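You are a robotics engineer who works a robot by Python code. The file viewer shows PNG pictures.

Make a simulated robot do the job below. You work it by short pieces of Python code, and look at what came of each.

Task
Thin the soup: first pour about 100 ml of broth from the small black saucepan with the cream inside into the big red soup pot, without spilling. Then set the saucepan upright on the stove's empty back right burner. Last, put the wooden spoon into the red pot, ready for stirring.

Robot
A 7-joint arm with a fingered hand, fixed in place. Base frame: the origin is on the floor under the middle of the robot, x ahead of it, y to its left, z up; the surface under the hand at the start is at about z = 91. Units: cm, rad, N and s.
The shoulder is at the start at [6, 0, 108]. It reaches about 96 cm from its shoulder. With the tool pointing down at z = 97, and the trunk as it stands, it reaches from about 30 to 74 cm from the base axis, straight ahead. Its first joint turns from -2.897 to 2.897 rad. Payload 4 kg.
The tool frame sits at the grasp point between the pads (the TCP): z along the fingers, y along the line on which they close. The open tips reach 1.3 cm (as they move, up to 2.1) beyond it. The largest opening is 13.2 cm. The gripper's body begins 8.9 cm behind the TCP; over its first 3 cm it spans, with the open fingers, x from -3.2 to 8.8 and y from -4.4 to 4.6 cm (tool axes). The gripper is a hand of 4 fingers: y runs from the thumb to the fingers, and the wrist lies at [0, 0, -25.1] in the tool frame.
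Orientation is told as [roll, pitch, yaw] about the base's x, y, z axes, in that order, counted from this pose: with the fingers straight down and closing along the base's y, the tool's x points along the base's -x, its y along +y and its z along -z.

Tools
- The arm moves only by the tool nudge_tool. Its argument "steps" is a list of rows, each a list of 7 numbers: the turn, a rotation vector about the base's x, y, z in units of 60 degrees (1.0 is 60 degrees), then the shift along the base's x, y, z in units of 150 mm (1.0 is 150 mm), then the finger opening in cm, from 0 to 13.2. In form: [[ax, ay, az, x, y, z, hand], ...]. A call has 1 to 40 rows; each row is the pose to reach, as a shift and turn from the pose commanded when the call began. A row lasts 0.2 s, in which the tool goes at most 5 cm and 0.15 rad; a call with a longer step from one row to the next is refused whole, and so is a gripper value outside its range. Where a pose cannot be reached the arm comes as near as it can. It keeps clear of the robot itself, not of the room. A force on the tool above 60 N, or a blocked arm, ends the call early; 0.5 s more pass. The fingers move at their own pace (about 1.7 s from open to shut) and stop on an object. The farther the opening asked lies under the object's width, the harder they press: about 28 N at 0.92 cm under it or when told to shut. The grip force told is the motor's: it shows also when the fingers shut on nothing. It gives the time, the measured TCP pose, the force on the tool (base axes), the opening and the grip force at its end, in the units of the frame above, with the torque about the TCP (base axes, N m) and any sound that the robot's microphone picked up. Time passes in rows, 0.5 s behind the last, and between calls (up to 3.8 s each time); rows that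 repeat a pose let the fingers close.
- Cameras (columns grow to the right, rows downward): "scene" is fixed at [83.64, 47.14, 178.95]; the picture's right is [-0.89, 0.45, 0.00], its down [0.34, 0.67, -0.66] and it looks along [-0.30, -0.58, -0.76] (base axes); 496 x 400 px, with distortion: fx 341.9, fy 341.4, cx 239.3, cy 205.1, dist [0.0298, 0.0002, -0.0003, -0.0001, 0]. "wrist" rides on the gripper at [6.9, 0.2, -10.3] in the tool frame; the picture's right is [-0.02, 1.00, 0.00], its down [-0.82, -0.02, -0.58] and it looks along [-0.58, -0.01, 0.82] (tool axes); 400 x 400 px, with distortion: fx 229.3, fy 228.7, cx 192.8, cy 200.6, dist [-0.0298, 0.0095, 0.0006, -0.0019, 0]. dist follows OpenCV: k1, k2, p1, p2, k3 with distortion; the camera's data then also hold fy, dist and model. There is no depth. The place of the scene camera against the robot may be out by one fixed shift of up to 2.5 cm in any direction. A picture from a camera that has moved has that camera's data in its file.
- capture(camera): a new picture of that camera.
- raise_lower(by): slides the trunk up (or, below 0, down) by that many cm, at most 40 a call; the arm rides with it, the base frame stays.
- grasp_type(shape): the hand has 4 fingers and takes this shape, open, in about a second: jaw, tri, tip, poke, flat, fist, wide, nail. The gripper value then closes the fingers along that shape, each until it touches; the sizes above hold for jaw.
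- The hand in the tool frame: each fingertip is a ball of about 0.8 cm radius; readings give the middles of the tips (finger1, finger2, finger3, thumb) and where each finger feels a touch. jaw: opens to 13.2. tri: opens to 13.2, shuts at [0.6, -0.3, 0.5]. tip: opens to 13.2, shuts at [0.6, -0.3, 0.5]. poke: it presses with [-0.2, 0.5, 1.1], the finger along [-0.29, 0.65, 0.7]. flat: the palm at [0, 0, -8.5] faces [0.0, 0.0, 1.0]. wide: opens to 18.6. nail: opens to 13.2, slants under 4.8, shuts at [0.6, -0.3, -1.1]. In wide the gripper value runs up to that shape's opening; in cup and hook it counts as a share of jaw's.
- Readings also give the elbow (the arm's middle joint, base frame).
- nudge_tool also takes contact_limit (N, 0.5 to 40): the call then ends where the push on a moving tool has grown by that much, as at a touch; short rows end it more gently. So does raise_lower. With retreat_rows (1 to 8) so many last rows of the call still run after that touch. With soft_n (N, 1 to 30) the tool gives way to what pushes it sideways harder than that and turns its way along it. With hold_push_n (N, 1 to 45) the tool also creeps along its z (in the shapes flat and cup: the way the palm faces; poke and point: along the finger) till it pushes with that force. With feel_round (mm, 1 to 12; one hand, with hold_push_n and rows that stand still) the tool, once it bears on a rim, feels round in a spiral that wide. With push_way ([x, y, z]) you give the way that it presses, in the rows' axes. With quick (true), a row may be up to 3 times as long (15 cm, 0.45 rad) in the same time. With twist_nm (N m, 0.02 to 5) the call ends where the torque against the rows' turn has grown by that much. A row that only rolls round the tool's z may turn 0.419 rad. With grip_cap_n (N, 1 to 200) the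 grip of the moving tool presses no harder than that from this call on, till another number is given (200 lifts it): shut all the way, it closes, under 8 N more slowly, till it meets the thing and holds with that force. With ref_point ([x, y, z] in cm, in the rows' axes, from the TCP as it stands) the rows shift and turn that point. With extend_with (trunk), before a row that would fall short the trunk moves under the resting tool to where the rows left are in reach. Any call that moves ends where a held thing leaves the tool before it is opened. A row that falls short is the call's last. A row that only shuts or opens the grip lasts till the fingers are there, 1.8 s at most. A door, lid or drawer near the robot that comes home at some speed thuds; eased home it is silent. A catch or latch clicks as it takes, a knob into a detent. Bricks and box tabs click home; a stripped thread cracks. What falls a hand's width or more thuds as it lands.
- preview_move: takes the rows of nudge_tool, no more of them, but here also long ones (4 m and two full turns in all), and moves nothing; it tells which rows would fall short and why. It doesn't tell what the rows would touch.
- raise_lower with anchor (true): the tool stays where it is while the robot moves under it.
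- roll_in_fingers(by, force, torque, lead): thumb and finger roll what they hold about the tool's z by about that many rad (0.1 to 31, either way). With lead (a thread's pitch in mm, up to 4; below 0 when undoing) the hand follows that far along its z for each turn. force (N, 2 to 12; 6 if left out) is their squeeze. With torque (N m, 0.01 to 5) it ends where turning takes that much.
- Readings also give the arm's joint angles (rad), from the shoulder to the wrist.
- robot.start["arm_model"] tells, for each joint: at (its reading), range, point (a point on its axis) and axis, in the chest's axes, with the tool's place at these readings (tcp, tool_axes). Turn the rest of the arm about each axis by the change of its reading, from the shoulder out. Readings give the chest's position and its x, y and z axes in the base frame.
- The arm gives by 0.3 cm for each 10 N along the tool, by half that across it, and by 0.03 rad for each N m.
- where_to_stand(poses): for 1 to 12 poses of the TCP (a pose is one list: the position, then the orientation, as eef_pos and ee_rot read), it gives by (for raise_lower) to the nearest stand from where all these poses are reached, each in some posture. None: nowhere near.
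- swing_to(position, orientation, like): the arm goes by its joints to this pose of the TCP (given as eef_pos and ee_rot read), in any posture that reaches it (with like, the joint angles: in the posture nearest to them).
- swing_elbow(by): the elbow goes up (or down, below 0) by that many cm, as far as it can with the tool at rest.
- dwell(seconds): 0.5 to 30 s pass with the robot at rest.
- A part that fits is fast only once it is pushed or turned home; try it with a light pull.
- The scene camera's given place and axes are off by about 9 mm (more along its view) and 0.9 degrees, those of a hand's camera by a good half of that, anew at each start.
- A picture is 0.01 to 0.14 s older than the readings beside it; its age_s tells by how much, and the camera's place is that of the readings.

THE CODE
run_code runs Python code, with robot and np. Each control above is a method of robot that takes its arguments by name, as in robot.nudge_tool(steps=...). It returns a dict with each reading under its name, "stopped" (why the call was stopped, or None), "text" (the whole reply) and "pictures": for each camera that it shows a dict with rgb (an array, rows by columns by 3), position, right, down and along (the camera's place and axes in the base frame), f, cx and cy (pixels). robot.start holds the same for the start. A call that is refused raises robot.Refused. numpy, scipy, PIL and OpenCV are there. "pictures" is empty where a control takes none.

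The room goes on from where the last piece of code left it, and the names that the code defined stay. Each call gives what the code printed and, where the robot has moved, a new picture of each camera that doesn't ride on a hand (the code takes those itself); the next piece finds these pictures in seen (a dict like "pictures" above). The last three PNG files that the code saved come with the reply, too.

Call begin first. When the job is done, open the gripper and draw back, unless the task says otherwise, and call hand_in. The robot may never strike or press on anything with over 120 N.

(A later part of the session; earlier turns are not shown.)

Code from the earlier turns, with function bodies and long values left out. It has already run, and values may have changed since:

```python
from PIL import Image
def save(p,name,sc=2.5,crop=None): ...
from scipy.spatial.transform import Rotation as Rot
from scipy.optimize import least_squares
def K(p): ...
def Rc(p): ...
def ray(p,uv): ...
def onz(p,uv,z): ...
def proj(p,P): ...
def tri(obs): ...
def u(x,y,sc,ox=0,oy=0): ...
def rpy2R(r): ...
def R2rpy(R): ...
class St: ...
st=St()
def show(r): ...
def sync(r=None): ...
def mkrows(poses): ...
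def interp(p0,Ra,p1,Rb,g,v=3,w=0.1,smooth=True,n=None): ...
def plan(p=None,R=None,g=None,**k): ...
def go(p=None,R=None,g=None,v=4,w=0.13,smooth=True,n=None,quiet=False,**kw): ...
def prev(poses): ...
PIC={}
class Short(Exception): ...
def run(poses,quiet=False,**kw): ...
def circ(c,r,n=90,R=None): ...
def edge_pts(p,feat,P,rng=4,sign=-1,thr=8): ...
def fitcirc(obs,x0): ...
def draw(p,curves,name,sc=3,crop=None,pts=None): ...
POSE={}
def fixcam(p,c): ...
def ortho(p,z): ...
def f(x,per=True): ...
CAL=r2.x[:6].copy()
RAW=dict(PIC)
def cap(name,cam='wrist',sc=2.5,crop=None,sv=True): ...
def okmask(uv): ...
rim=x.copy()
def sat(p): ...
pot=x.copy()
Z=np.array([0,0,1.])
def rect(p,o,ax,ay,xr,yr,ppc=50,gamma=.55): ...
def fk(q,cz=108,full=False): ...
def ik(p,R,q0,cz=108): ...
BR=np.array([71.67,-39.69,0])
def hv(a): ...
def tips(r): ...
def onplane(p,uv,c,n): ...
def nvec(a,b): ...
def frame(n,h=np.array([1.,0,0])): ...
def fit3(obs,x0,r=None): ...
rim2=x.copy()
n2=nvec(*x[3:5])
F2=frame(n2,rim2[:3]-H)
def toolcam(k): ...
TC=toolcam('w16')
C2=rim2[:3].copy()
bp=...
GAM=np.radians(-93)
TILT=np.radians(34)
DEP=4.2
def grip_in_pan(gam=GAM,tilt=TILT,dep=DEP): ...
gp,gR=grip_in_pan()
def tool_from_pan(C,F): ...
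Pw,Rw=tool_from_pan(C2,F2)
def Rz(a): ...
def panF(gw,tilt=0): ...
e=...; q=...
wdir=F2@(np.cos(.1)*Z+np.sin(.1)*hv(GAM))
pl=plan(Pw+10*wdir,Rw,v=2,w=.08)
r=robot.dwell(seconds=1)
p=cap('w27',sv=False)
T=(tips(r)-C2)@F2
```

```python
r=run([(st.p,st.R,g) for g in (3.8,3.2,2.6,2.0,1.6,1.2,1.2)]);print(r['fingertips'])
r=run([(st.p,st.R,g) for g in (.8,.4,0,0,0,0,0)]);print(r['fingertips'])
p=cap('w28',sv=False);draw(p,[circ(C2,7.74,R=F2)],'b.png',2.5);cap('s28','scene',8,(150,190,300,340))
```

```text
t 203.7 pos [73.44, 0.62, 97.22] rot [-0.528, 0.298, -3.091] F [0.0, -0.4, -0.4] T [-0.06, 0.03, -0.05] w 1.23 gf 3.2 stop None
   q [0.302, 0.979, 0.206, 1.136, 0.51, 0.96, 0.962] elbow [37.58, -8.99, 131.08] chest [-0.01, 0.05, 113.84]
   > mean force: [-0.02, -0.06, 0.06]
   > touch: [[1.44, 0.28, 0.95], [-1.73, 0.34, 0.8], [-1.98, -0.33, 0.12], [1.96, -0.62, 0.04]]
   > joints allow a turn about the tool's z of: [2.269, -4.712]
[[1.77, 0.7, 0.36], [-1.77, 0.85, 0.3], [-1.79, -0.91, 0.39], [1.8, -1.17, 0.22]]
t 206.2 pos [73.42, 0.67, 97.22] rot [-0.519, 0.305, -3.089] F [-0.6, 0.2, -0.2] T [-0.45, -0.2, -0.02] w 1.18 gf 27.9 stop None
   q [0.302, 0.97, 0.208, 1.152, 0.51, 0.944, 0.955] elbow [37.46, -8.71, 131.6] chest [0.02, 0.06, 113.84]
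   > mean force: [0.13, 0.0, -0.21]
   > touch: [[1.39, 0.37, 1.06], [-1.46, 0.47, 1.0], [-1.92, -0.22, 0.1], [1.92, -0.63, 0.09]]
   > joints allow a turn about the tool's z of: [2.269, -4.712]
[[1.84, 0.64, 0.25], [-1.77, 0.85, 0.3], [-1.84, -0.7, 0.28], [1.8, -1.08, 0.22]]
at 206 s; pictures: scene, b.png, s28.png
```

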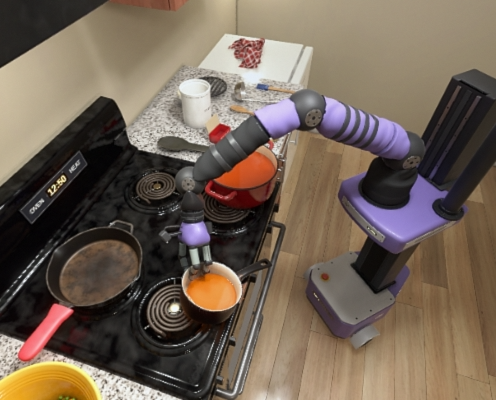

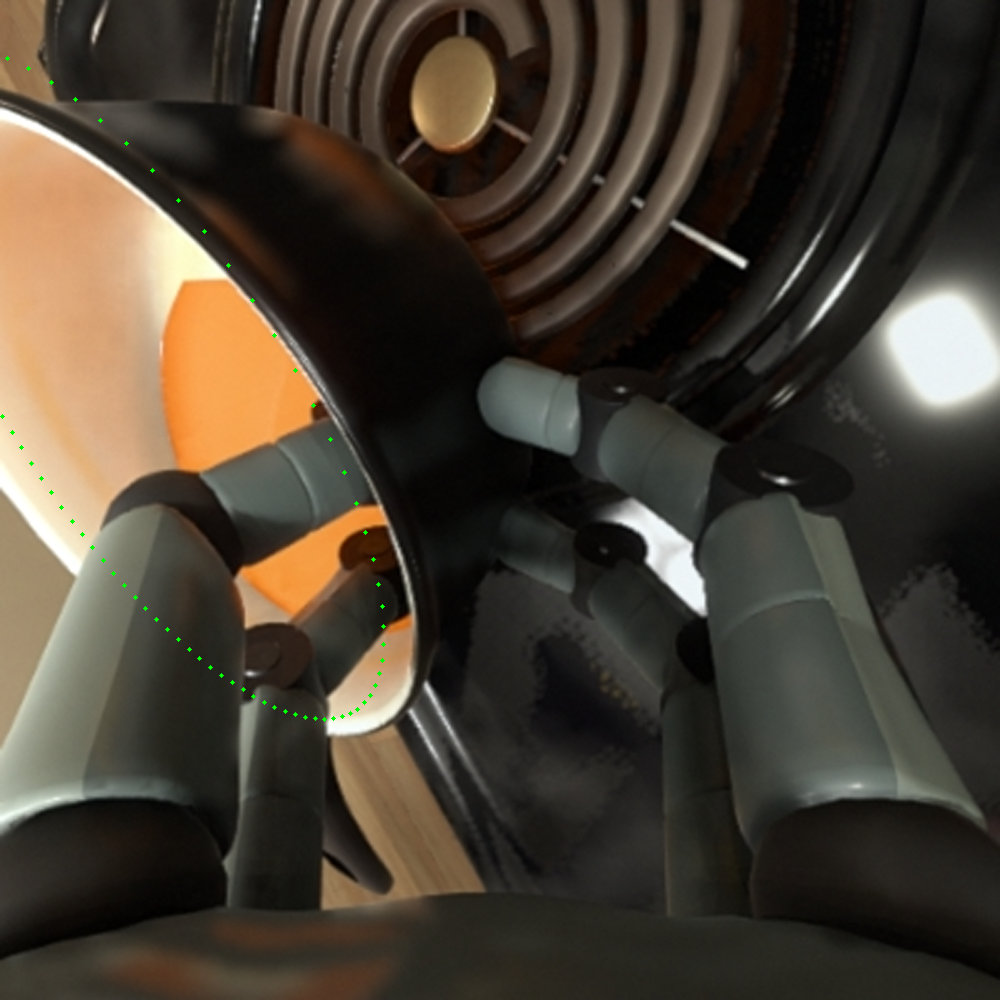

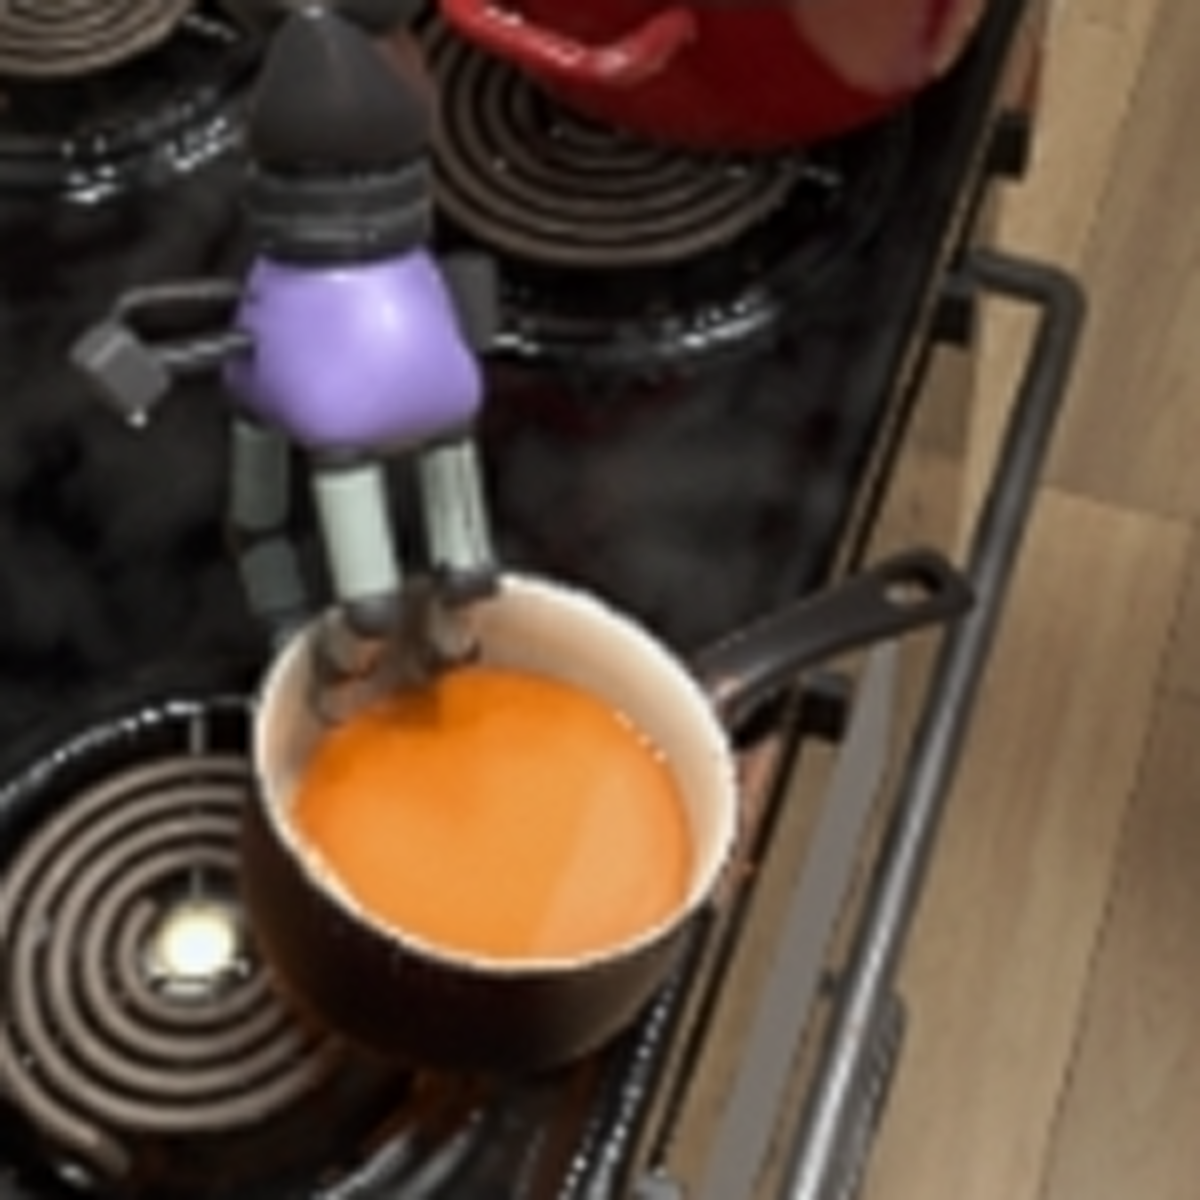

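```python
def bright(p): return p['rgb'].astype(float).max(2)
def fixs(p,c): return fixcam(p,c)
known=[(BR+93.38*Z,u(470,558,3)),(np.array([8.91,-50.37,91.81]),u(876,377,3)),(np.array([26,-74.83,91.8]),u(691,323,3)),(np.array([20.12,-48.3,101.67]),u(818,346,3)),(np.array([60.68,4.07,100.73]),u(733,770,3))]
SC=np.zeros(6)
potm_s=np.array([u(*q,3) for q in[(615,490),(725,421),(833,495),(725,572),(650,440),(800,548),(645,545)]])
for it in range(3):
    uvA,_=edge_pts(fixs(RAW['s0'],SC),bright(RAW['s0']),circ(rim[:3],7.75),5 if it==0 else 2,thr=30)
    uvB,_=edge_pts(fixs(RAW['s25'],SC),bright(RAW['s25']),circ(C2,7.74,R=F2),5 if it==0 else 2,thr=30)
    def f(c):
        p=fixs(RAW['s0'],c)
        r=[(proj(p,X)-np.array(q))/3 for X,q in known]
        r.append((np.linalg.norm(onz(p,uvA,rim[2])-rim[:3],axis=1)-7.75)*.6)
        r.append((np.linalg.norm(onplane(p,uvB,C2,n2)-C2,axis=1)-7.75)*.6)
        r.append((np.linalg.norm(onz(p,potm_s,pot[2])-pot[:3],axis=1)-pot[3]))
        r.append(c/[15,15,15,.15,.15,.15])
        return np.concatenate(r)
    q=least_squares(f,SC,loss='cauchy',f_scale=.15,x_scale=[1,1,1,.01,.01,.01]);SC=q.x;print(np.round(SC,4).tolist(),np.median(np.abs(q.fun)),q.fun[:10])
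for k in list(PIC):
    if k[0]=='s': PIC[k]=fixs(RAW[k],SC)
def cap(name,cam='wrist',sc=2.5,crop=None,sv=True):
    p=robot.capture(camera=cam)['pictures'][cam]; RAW[name]=p
    p=fixcam(p,CAL if cam=='wrist' else SC)
    PIC[name]=p
    POSE[name]=(np.array(st.last['eef_pos']),rpy2R(st.last['ee_rot']))
    if sv: save(p,name+'.png',sc,crop)
    return p
def fitpan(ps,pw,C,n,rngs=(6,3,2)):
    x=np.r_[C,n[0]/n[2],n[1]/n[2],7.72]
    for rg in rngs:
        obs=[]
        P=circ(x[:3],7.72,180,R=frame(nvec(*x[3:5])))
        if ps is not None:
            uv,_=edge_pts(ps,bright(ps),P,rg,thr=35);obs.append((ps,uv))
        if pw is not None:
            uv,_=edge_pts(pw,bright(pw),P,rg*3,thr=35);ok=(uv>2).all(1)&(uv<397).all(1);obs.append((pw,uv[ok]))
        def f(x):
            Pc=circ(x[:3],7.72,720,R=frame(nvec(*x[3:5])));out=[]
            for p,uv in obs:
                q=proj(p,Pc);d=np.linalg.norm(uv[:,None]-q[None],axis=2);i=d.argmin(1);t=q[(i+1)%720]-q[i-1];t/=np.linalg.norm(t,axis=1)[:,None];e=uv-q[i]
                out.append((e[:,0]*t[:,1]-e[:,1]*t[:,0])*(1 if p is ps else .4))
            return np.concatenate(out)
        q=least_squares(f,x[:5],loss='cauchy',f_scale=.4,diff_step=None);x[:5]=q.x
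    return x[:3].copy(),nvec(*x[3:5]),np.median(np.abs(q.fun))
Rt=Rot.from_rotvec(-.16*Rw[:,0]*np.sign(np.cross(Rw[:,0],C2-Pw)@Z)*-1).as_matrix()
C3,n3,e=fitpan(PIC['s28'],PIC['w28'],Pw+Rt@(C2-Pw),Rt@n2);print(C3,n3,e)
draw(PIC['s28'],[circ(C3,7.72,R=frame(n3))],'a.png',8,(150,220,300,340));draw(PIC['w28'],[circ(C3,7.72,R=frame(n3))],'b.png',2)
P,R=POSE['w28'];print('in tool',(C3-P)@R,n3@R,'planned',-gp@gR,gR[2])
```

```text
[-1.3518, 1.2573, -0.645, 0.0079, 0.0111, -0.0069] 0.047775884614950394 [ 0.13 -0.12 -0.12  0.03  0.02 -0.29  0.31 -0.1  -0.19  0.23]
[-1.4065, 1.2599, -0.6381, 0.008, 0.0116, -0.0073] 0.0504191209003908 [ 0.13 -0.13 -0.12  0.04  0.02 -0.3   0.31 -0.09 -0.19  0.23]
[-1.3854, 1.2728, -0.6383, 0.0081, 0.0114, -0.0071] 0.04964173849875415 [ 0.13 -0.12 -0.12  0.04  0.02 -0.29  0.31 -0.09 -0.19  0.23]
[ 71.41   7.59 100.67] [-0.31 -0.05  0.95] 0.1980114795225379
in tool [-0.53 -7.97  0.19] [-0.02 -0.47 -0.88] planned [-0.   -8.19  0.95] [ 0.   -0.56 -0.83]
at 206 s; pictures: a.png, b.png
```

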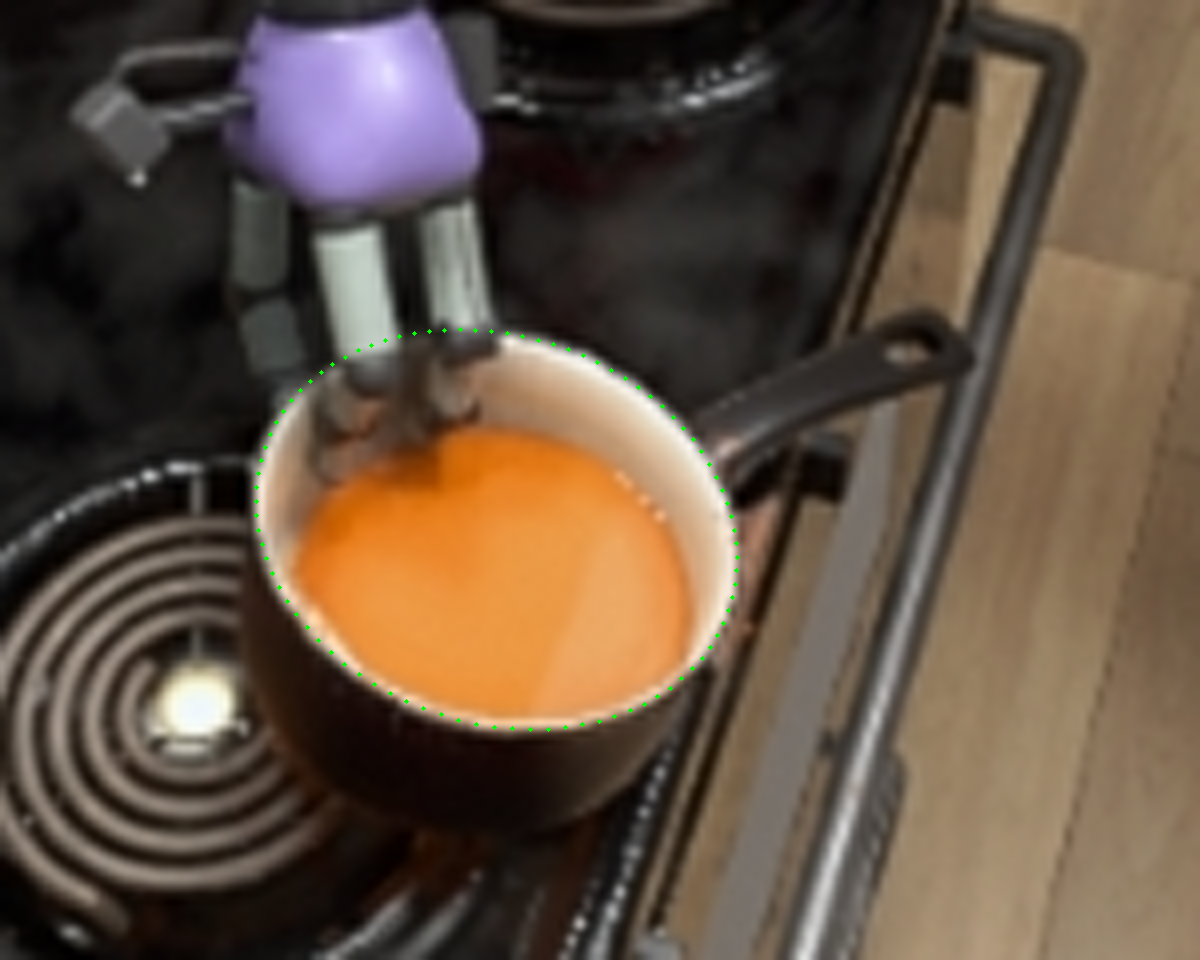

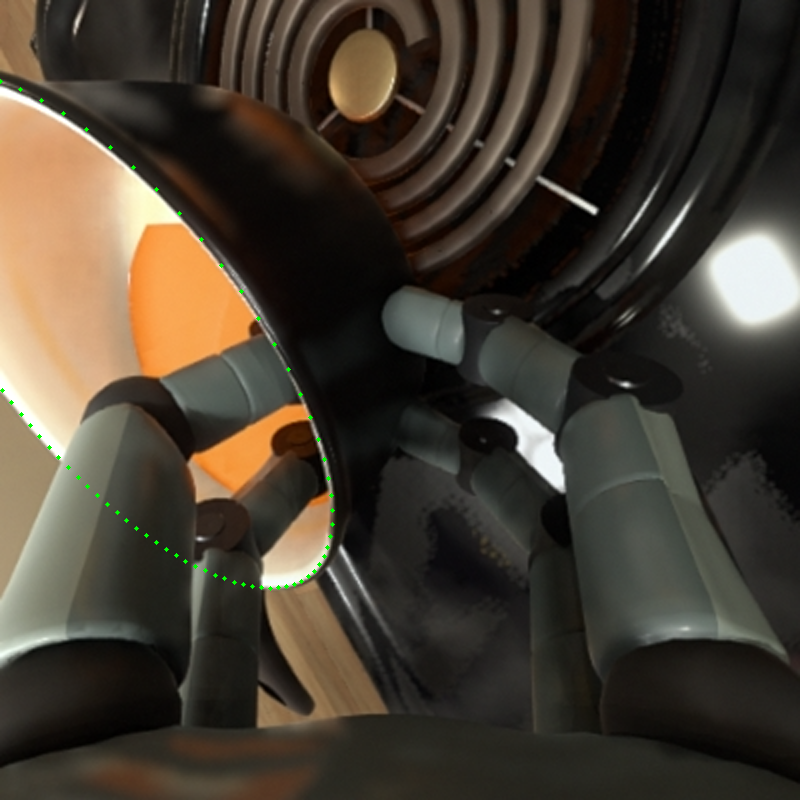

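```python
st.ct=(C3-P)@R;st.nt=n3@R;cnt=[30]
def check(dw=2,sv=True,usescene=True):
    r=robot.dwell(seconds=dw);st.last=r;cnt[0]+=1;k=str(cnt[0])
    pw=cap('w'+k,sv=False);ps=cap('s'+k,'scene',sv=False);P,R=POSE['w'+k]
    C,n,e=fitpan(ps if usescene else None,pw,P+R@st.ct,R@st.nt,(3,2))
    st.ct=(C-P)@R;st.nt=n@R;st.C=C;st.n=n
    print(k,'t',r['clock'],'P',r['eef_pos'],'meanF',r['mean force'],'T',r['ft_torque'],'w',r['gripper_width'],'| C',C,'n',np.round(n,3).tolist(),'| tool',st.ct,np.round(st.nt,3).tolist(),round(e,2))
    print('    touch',r.get('touch'))
    if sv:
        c=proj(ps,C).astype(int);c=np.clip(c,[70,70],[426,330])
        a=draw(ps,[circ(C,7.72,40,R=frame(n))],None,800/140,(c[0]-70,c[1]-70,c[0]+70,c[1]+70));b=draw(pw,[circ(C,7.72,40,R=frame(n))],None,2)
        Image.fromarray(np.hstack([a,b])).save('c'+k+'.png')
    return r
go(st.p+.7*Z,n=6,quiet=True);check(2,False);check(4)
```

```text
31 t 210.4 P [73.46, 0.59, 97.76] meanF [0.06, 0.17, -6.2] T [-0.45, -0.2, -0.02] w 1.17 | C [ 71.44   7.62 101.66] n [-0.304, -0.065, 0.951] | tool [-0.43 -8.27 -0.03] [-0.008, -0.462, -0.887] 0.19
    touch [[1.47, 0.23, 1.05], [-1.47, 0.49, 0.87], [-1.91, -0.28, 0.19], [1.92, -0.61, 0.1]]
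32 t 214.4 P [73.46, 0.59, 97.76] meanF [0.11, -0.04, -6.18] T [-0.45, -0.17, -0.03] w 1.17 | C [ 71.46   7.59 101.73] n [-0.298, -0.072, 0.952] | tool [-0.38 -8.28 -0.1 ] [-0.003, -0.457, -0.89] 0.17
    touch [[1.4, 0.34, 0.96], [-1.51, 0.5, 0.84], [-1.95, -0.19, 0.12], [1.81, -0.61, 0.09]]
at 214 s; pictures: scene, c32.png
```

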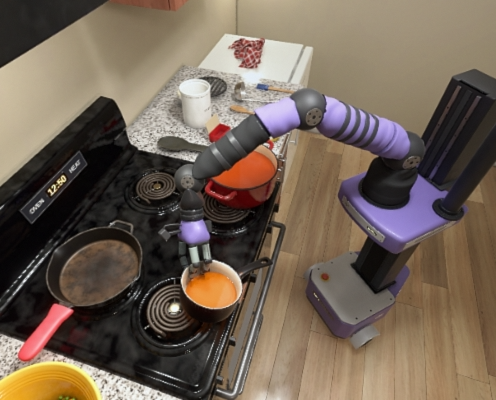

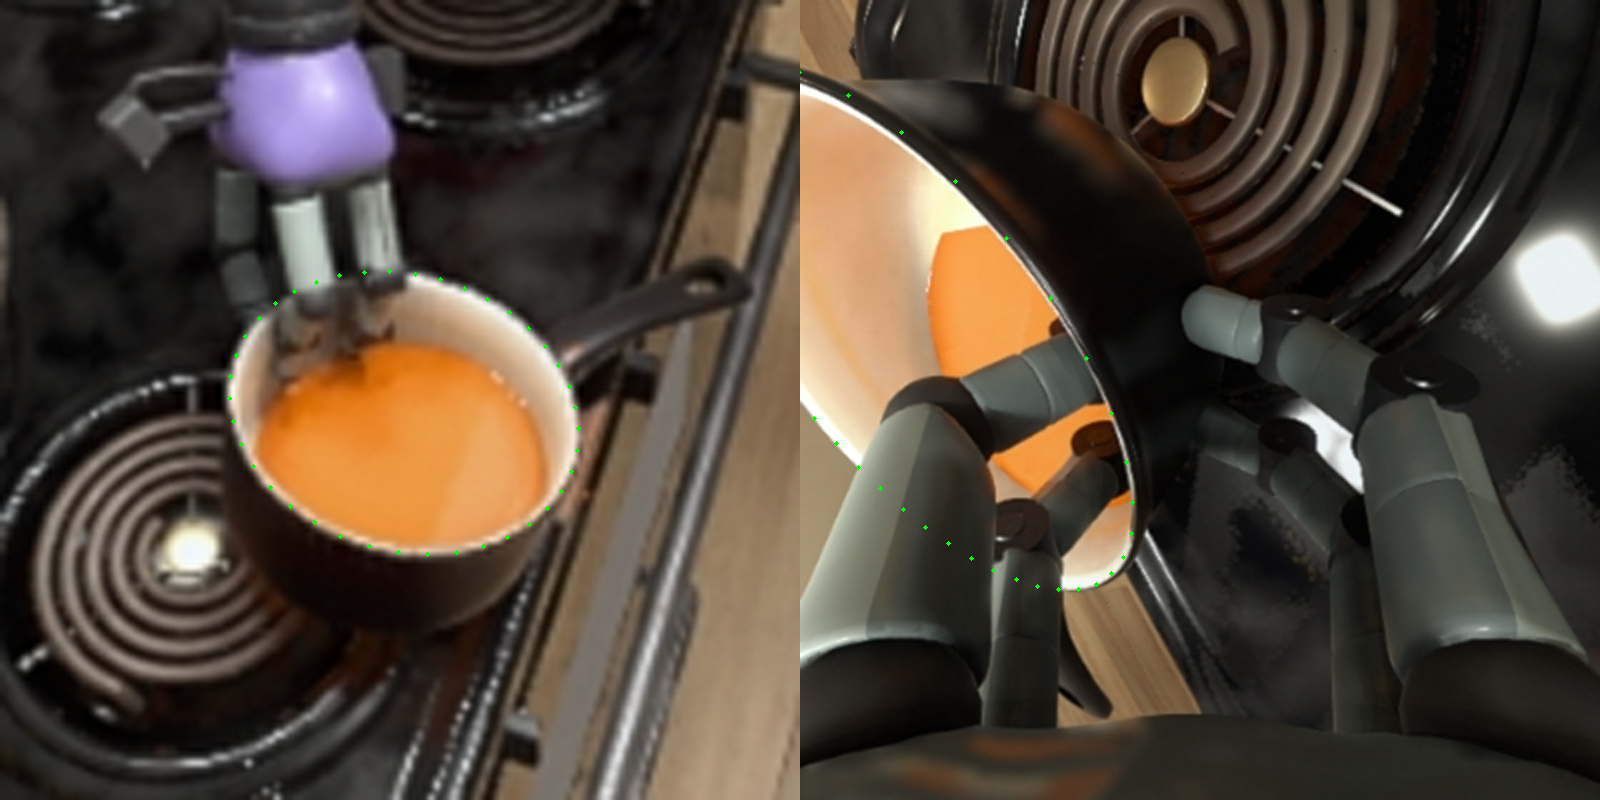

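```python
def align(a,b):
    v=np.cross(a,b);s_=np.linalg.norm(v);return Rot.from_rotvec(v/max(s_,1e-9)*np.arctan2(s_,a@b)).as_matrix()
def meas(): return np.array(st.last['eef_pos']),rpy2R(st.last['ee_rot'])
def path_ref(ref_t,Q1,R1,v=1.5,w=.04,n=None):
    # move so that the tool point ref_t goes straight to Q1 while the tool turns to R1
    Q0=st.p+st.R@ref_t
    return [(q-R@ref_t,R,g) for q,R,g in interp(Q0,st.R,np.array(Q1,float),R1,st.g,v=v,w=w,n=n)]
Pm,Rm=meas();dR=align(st.n,nvec(0,.05))
run(path_ref(st.ct,st.p+st.R@st.ct+[2.5,.3,.9],dR@st.R,w=.025),quiet=True)
check(3,False);check(10,False);check(10)
```

```text
33 t 222.3 P [74.71, 0.52, 99.36] meanF [-0.12, -0.06, -6.18] T [-0.44, -0.15, -0.01] w 1.09 | C [ 74.02   7.94 102.83] n [0.003, 0.038, 0.999] | tool [-0.33 -8.21 -0.06] [-0.002, -0.449, -0.894] 0.11
    touch [[1.45, 0.3, 1.11], [-1.45, 0.41, 0.97], [-1.89, -0.28, 0.06], [1.97, -0.48, 0.05]]
34 t 232.3 P [74.71, 0.52, 99.36] meanF [-0.07, -0.05, -6.37] T [-0.44, -0.13, -0.02] w 1.1 | C [ 74.     7.89 102.89] n [0.007, 0.029, 1.0] | tool [-0.35 -8.2  -0.11] [0.0, -0.443, -0.896] 0.11
    touch [[1.51, 0.25, 1.16], [-1.52, 0.44, 1.01], [-1.92, -0.33, 0.13], [1.95, -0.55, 0.1]]
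35 t 242.3 P [74.72, 0.52, 99.36] meanF [-0.02, -0.03, -6.26] T [-0.44, -0.2, 0.01] w 1.1 | C [ 73.98   7.89 102.89] n [0.003, 0.028, 1.0] | tool [-0.37 -8.19 -0.14] [-0.002, -0.44, -0.898] 0.11
    touch [[1.39, 0.29, 1.02], [-1.51, 0.4, 0.92], [-1.92, -0.26, 0.12], [1.92, -0.48, 0.07]]
at 242 s; pictures: scene, c35.png
```

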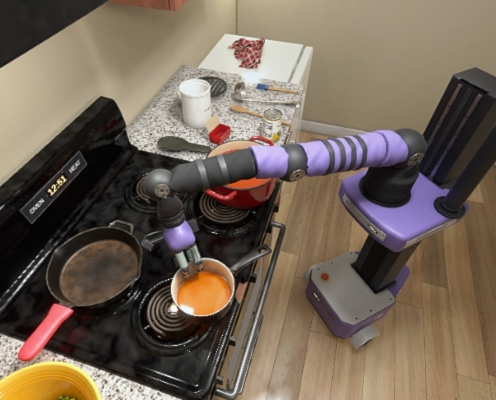

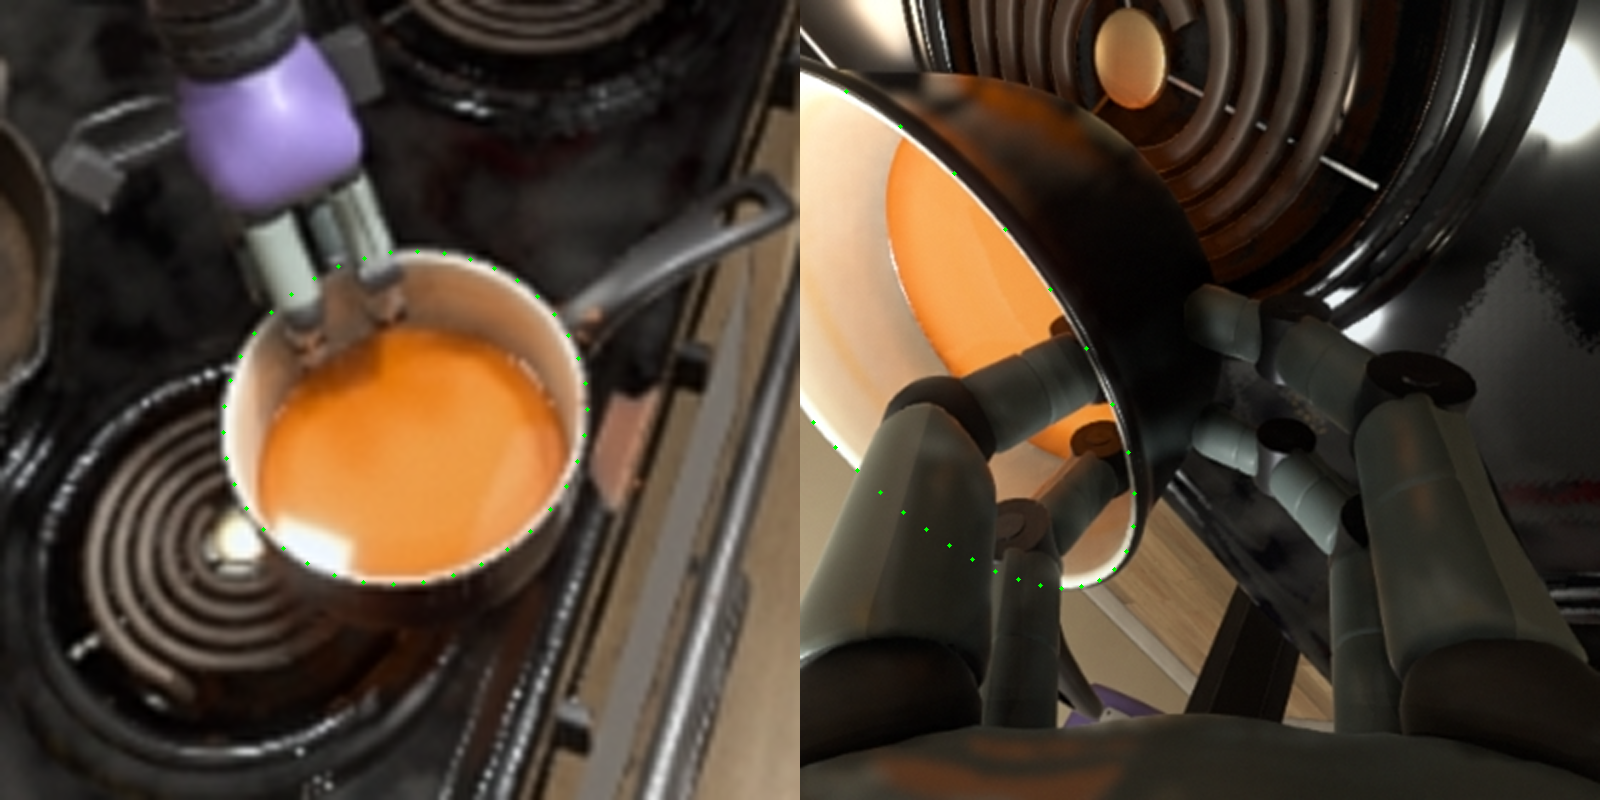

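```python
dd=np.linspace(0,7.0,141)
rin=np.interp(dd,[0,.6,1.5,5.4,6.0,6.5,6.85,7.0],[7.6,7.4,7.28,6.98,6.85,6.55,6.05,5.5])
def vol_plane(th,d_lip=0):
    # volume under a level plane through the far wall at depth d_lip
    r0=np.interp(d_lip,dd,rin)
    xc=r0-(dd-d_lip)/np.tan(th); c=np.clip(xc/rin,-1,1); A=rin**2*(np.arccos(c)-c*np.sqrt(1-c*c)); return np.trapezoid(A,dd)
print('start volume',np.trapezoid(np.pi*rin[dd>=5.4]**2,dd[dd>=5.4]))
print([(t,round(vol_plane(np.radians(t)))) for t in range(38,66,2)])
PC=np.array([45.75,-25.7,0]);PD=np.radians(40)
def pan_frame_tool():
    # pan axes in the tool frame: x from the grip toward the lip, z up the pan's axis
    return frame(st.nt,st.ct)
def pour_pose(th,zl,pd=PD,off=1.5):
    Ft=pan_frame_tool();Fw=Rot.from_rotvec(hv(pd+np.pi/2)*th).as_matrix()@Rz(pd)
    R=Fw@Ft.T;lip=PC+off*hv(pd)+zl*Z;C=lip-7.7*Fw[:,0];return C-R@st.ct,R,C,Fw
def zlip(deg): return float(np.interp(deg,[0,15,30,40,48,60],[115,112.3,109.6,108,107.3,106.7]))
outer=np.vstack([circ([0,0,-d],r_+.3,48) for d,r_ in zip(np.r_[dd[::10],7.3,7.3,7.3],np.r_[rin[::10],5.3,3,1])])
q=np.array(st.last['joint angles'])
for t in (0,15,30,40,45,50,55,60):
    P,R,C,Fw=pour_pose(np.radians(t),zlip(t));X=C+outer@Fw.T;rr=np.hypot(*(X-PC)[:,:2].T)
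    q,e=ik(P,R,q,114)
    print(t,P,'rim clear',np.hypot(rr-11.8,X[:,2]-104.4).min().round(1),'low',X[:,2].min().round(1),q,round(e,2))
P1,R1,C1,_=pour_pose(np.radians(4),115)
pl=path_ref(st.ct,[68,4,115.3],st.R,v=1.3);prev(pl);run(pl,quiet=True);check(1,False)
pl=path_ref(st.ct,C1,R1,v=1.8,w=.05);print(len(pl));prev(pl[:40])
```

```text
start volume 220.05700840582352
[(38, 266), (40, 239), (42, 214), (44, 191), (46, 171), (48, 152), (50, 135), (52, 120), (54, 105), (56, 92), (58, 80), (60, 69), (62, 58), (64, 49)]
0 [ 35.41 -34.38 111.26] rim clear 3.3 low 107.7 [ 0.66  0.38 -0.57  1.78  0.68  1.27  1.  ] 0.0
15 [ 35.06 -34.67 112.57] rim clear 3.4 low 105.8 [ 0.48  0.33 -0.63  1.75  0.42  1.18  1.23] 0.0
30 [ 35.52 -34.29 113.86] rim clear 3.0 low 104.3 [ 0.27  0.31 -0.69  1.73  0.14  1.15  1.5 ] 0.0
40 [ 36.26 -33.67 114.78] rim clear 3.0 low 103.6 [ 0.14  0.34 -0.72  1.7  -0.03  1.17  1.67] 0.0
45 [ 36.75 -33.25 115.53] rim clear 3.2 low 103.6 [ 0.08  0.36 -0.73  1.68 -0.1   1.21  1.74] 0.0
50 [ 37.32 -32.77 116.29] rim clear 3.5 low 103.7 [ 0.02  0.38 -0.75  1.65 -0.17  1.25  1.81] 0.0
55 [ 37.96 -32.23 117.09] rim clear 3.9 low 103.9 [-0.03  0.41 -0.76  1.62 -0.23  1.29  1.86] 0.0
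60 [ 38.67 -31.64 117.82] rim clear 4.2 low 104.2 [-0.08  0.45 -0.77  1.59 -0.28  1.34  1.91] 0.0
every row is in reach
fingertips at the last pose, as now bent (base frame): [[70.6, -3.7, 111.2], [67.0, -4.0, 111.2], [66.9, -2.7, 111.7], [70.5, -2.2, 111.8]]
36 t 247.9 P [68.75, -3.46, 111.71] meanF [-0.14, 0.08, -6.3] T [-0.46, -0.18, -0.02] w 1.1 | C [ 68.34   4.02 115.35] n [0.007, 0.022, 1.0] | tool [-0.03 -8.33 -0.2 ] [0.0, -0.435, -0.9] 0.18
    touch [[1.42, 0.31, 0.93], [-1.56, 0.34, 0.86], [-1.97, -0.28, 0.13], [1.96, -0.47, 0.06]]
37
every row is in reach
fingertips at the last pose, as now bent (base frame): [[35.8, -36.0, 111.6], [33.5, -33.2, 111.7], [34.5, -32.4, 112.1], [36.9, -35.2, 112.2]]
at 248 s; pictures: scene
```

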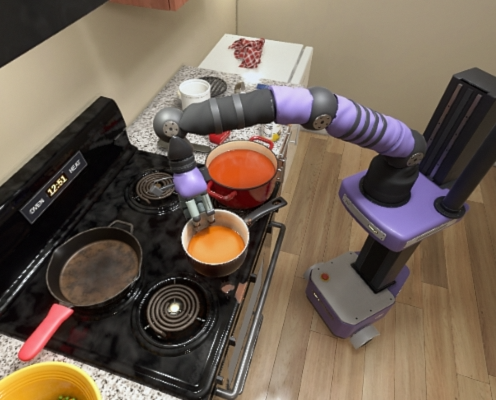

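```python
st.ct=np.array([-.3,-8.22,-.17])
P1,R1,C1,_=pour_pose(np.radians(4),115)
run(path_ref(st.ct,C1,R1,v=1.7,w=.05))
check(30)
```

```text
t 256.2 pos [35.14, -34.54, 112.4] rot [-0.378, 0.006, 2.226] F [-0.3, 0.6, -5.6] T [-0.38, 0.28, 0.01] w 1.1 gf 28.2 stop None
   q [0.681, 0.347, -0.494, 1.773, 0.571, 1.213, 1.08] elbow [17.09, -11.08, 148.18] chest [0.13, 0.01, 114.79]
   > touch: [[1.4, 0.35, 1.02], [-1.97, 0.34, 0.67], [-1.91, -0.29, 0.06], [1.88, -0.48, 0.11]]
   > joints allow a turn about the tool's z of: [2.443, -4.363]
37 t 286.2 P [35.12, -34.53, 112.42] meanF [-0.01, -0.01, -6.3] T [-0.39, 0.26, 0.01] w 1.14 | C [ 41.21 -29.73 115.13] n [0.058, 0.077, 0.995] | tool [-0.08 -8.21  0.34] [-0.02, -0.454, -0.891] 0.34
    touch [[1.44, 0.38, 1.08], [-1.86, 0.21, 0.76], [-1.93, -0.33, 0.13], [1.86, -0.54, 0.09]]
at 286 s; pictures: scene, c37.png
```

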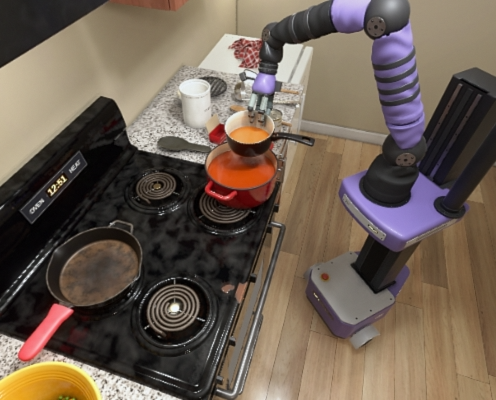

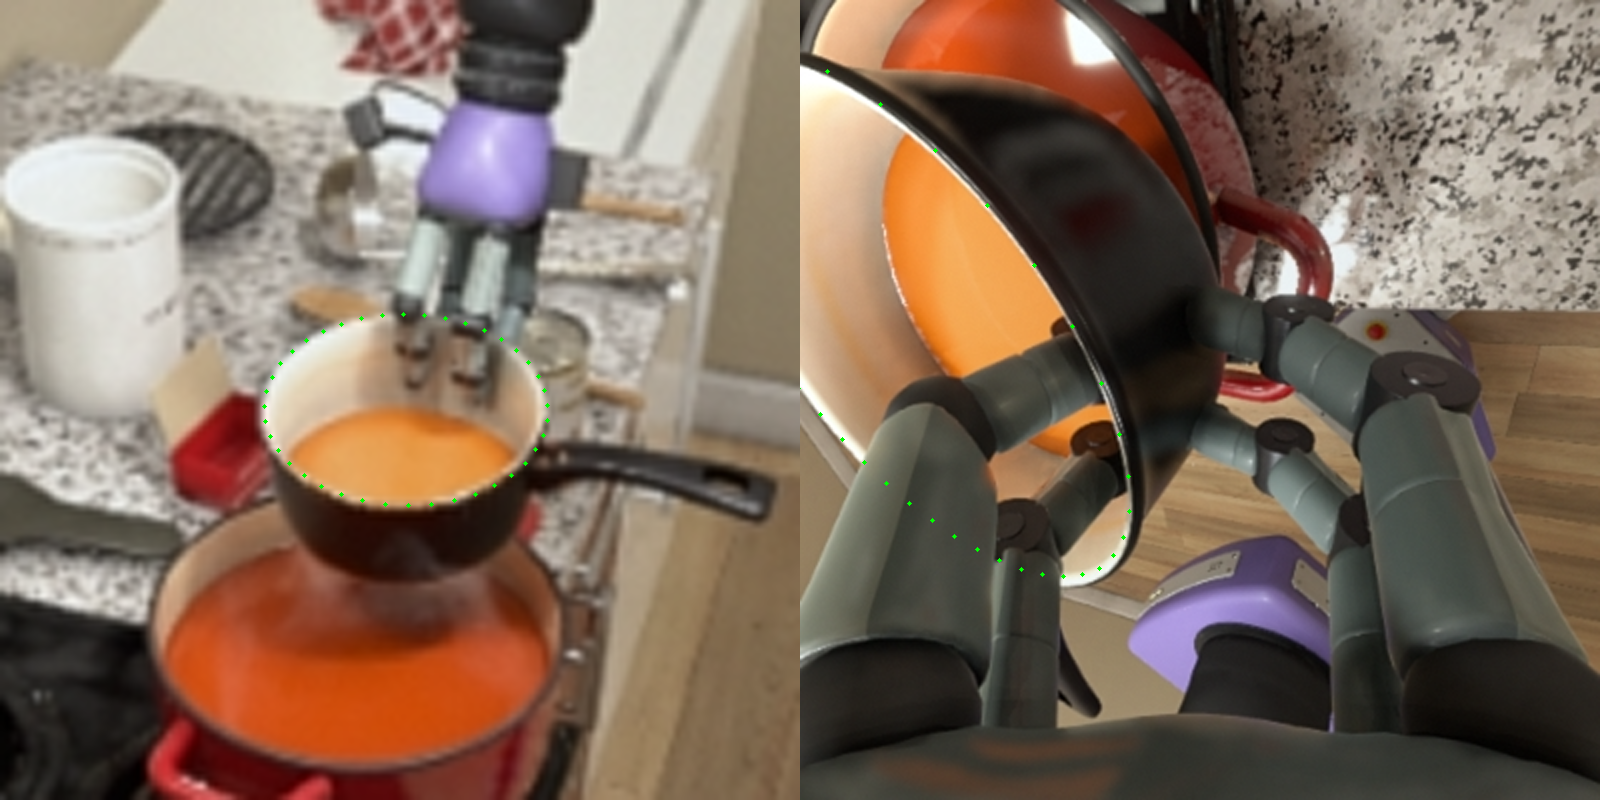

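```python
def wtrack(k,ct,nt):
    p=dict(TC);p['rgb']=PIC[k]['rgb'];x0=np.zeros(5);F=frame(nt,ct)
    def pts(x,n): return circ(ct+F@x[:3],7.72,n,R=F@Rot.from_rotvec([x[3],x[4],0]).as_matrix())
    x=x0.copy();b=bright(p)
    for rg in(9,5,3):
        uv,_=edge_pts(p,b,pts(x,300),rg,thr=30);uv=uv[(uv>2).all(1)&(uv<397).all(1)]
        uv=uv[~((uv[:,0]>28)&(uv[:,0]<133)&(uv[:,1]>200))&~((uv[:,0]>118)&(uv[:,1]>158)&(uv[:,1]<205))]
        def f(x):
            q=proj(p,pts(x,720));d=np.linalg.norm(uv[:,None]-q[None],axis=2);i=d.argmin(1);t=q[(i+1)%720]-q[i-1];t/=np.linalg.norm(t,axis=1)[:,None];e=uv-q[i]
            return np.r_[e[:,0]*t[:,1]-e[:,1]*t[:,0],x[:3]*.3,x[3:]*2]
        r=least_squares(f,x,loss='cauchy',f_scale=.6);x=r.x
    return ct+F@x[:3],(F@Rot.from_rotvec([x[3],x[4],0]).as_matrix())[:,2],np.median(np.abs(r.fun))
st.ct=np.array([-.3,-8.22,-.17]);st.nt=np.array([0,-.435,-.9]);st.nt/=np.linalg.norm(st.nt)
for k in('w28','w32','w35','w36','w37'):
    c,n,e=wtrack(k,st.ct,st.nt);print(k,c,np.degrees(np.arctan2(-n[1],-n[2])).round(2),np.degrees(n[0]).round(2),round(e,2))
LOG=[]
def look(dw=2,sv=True):
    r=robot.dwell(seconds=dw);st.last=r;cnt[0]+=1;k=str(cnt[0])
    pw=cap('w'+k,sv=False);ps=cap('s'+k,'scene',sv=False);P,R=POSE['w'+k]
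    c,n,e=wtrack('w'+k,st.ct,st.nt);st.cnow=c;st.nnow=n;nw=R@n
    print(k,'t',r['clock'],'P',r['eef_pos'],'meanF',r['mean force'],'T',r['ft_torque'],'w',r['gripper_width'],'| in tool',c,np.degrees(np.arctan2(-n[1],-n[2])).round(2),np.degrees(n[0]).round(2),round(e,2),'| tilt',np.degrees(np.arccos(nw[2])).round(1))
    LOG.append((k,dw,r['mean force'][2]))
    if sv:
        cc=np.clip(proj(ps,P+R@c).astype(int),[55,55],[440,340])
        a=draw(ps,[],None,800/100,(cc[0]-50,cc[1]-50,cc[0]+50,cc[1]+50));b=draw(pw,[],None,2)
        Image.fromarray(np.hstack([a,b])).save('c'+k+'.png')
    return r
st.th=4
def tilt_to(deg,rate=1.2,hold=0):
    n=max(2,int(np.ceil(1.5*abs(deg-st.th)/rate)));pl=[]
    for i in range(1,n+1):
        t=i/n;t=t*t*(3-2*t);a=st.th+(deg-st.th)*t;P,R,_,_=pour_pose(np.radians(a),zlip(a) if a>15 else np.interp(a,[4,15],[115,112.3]));pl.append((P,R,0))
    pl+=[pl[-1]]*hold
    r=run(pl,quiet=True);st.th=deg;return r
tilt_to(20,1.6);look(2,False)
tilt_to(32,1.2);look(5,False);look(25)
```

```text
w28 [-0.53 -8.04  0.06] 27.32 -1.04 0.1
w32 [-0.48 -8.05 -0.06] 26.38 -0.71 0.1
w35 [-0.3  -8.06 -0.09] 25.86 -0.07 0.1
w36 [-0.3  -8.04 -0.22] 25.04 -0.02 0.09
w37 [-0.23 -8.04  0.07] 27.49 0.19 0.1
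38 t 292.2 P [35.22, -34.5, 112.88] meanF [0.04, -0.18, -6.27] T [-0.36, 0.3, -0.01] w 1.14 | in tool [-0.19 -8.05  0.11] 27.8 0.19 0.1 | tilt 22.0
39 t 300.6 P [35.72, -34.18, 114.07] meanF [-0.11, -0.02, -6.3] T [-0.37, 0.22, -0.01] w 1.13 | in tool [-0.14 -8.05  0.06] 27.46 0.39 0.1 | tilt 33.8
40 t 325.6 P [35.72, -34.18, 114.07] meanF [-0.05, 0.04, -6.3] T [-0.34, 0.24, -0.03] w 1.13 | in tool [-0.16 -8.05  0.06] 27.42 0.39 0.1 | tilt 33.8
at 326 s; pictures: scene, c40.png
```

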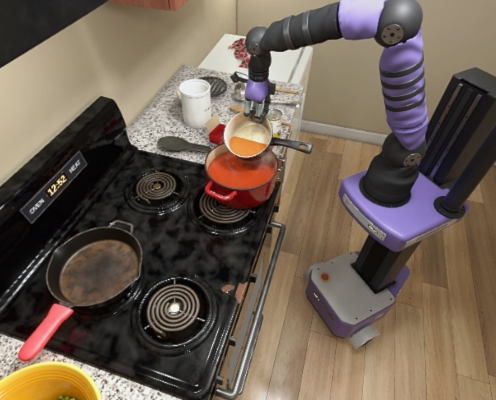

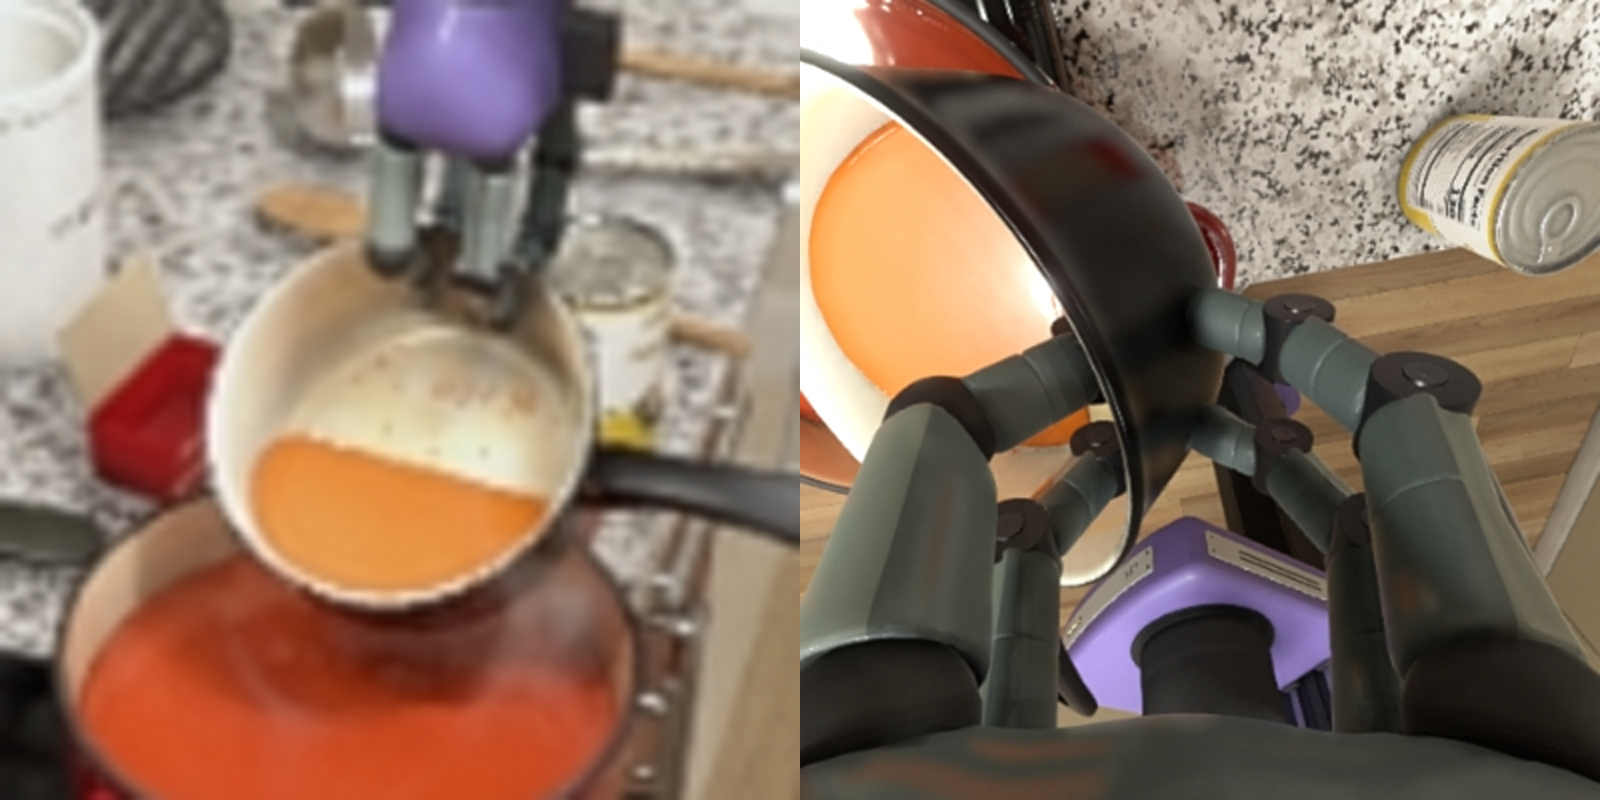

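```python
tilt_to(38,1.0);look(2,False)
tilt_to(44,.8);look(.5);look(3,False);look(10)
```

```text
41 t 329.9 P [36.09, -33.8, 114.48] meanF [-0.03, -0.18, -6.42] T [-0.37, 0.23, 0.02] w 1.13 | in tool [-0.14 -8.06  0.01] 27.11 0.4 0.09 | tilt 39.3
42 t 333.6 P [36.76, -33.33, 115.29] meanF [0.06, 0.37, -6.15] T [-0.3, 0.22, 0.01] w 1.13 | in tool [-0.15 -8.05 -0.03] 26.79 0.4 0.1 | tilt 45.0
43 t 337.1 P [36.76, -33.32, 115.29] meanF [0.02, 0.04, -6.3] T [-0.32, 0.21, 0.02] w 1.13 | in tool [-0.15 -8.05 -0.04] 26.72 0.4 0.09 | tilt 44.9
44 t 347.4 P [36.76, -33.33, 115.29] meanF [0.03, 0.02, -6.32] T [-0.29, 0.24, 0.0] w 1.12 | in tool [-0.18 -8.05 -0.02] 26.8 0.33 0.09 | tilt 45.0
at 347 s; pictures: scene, c42.png, c44.png
```

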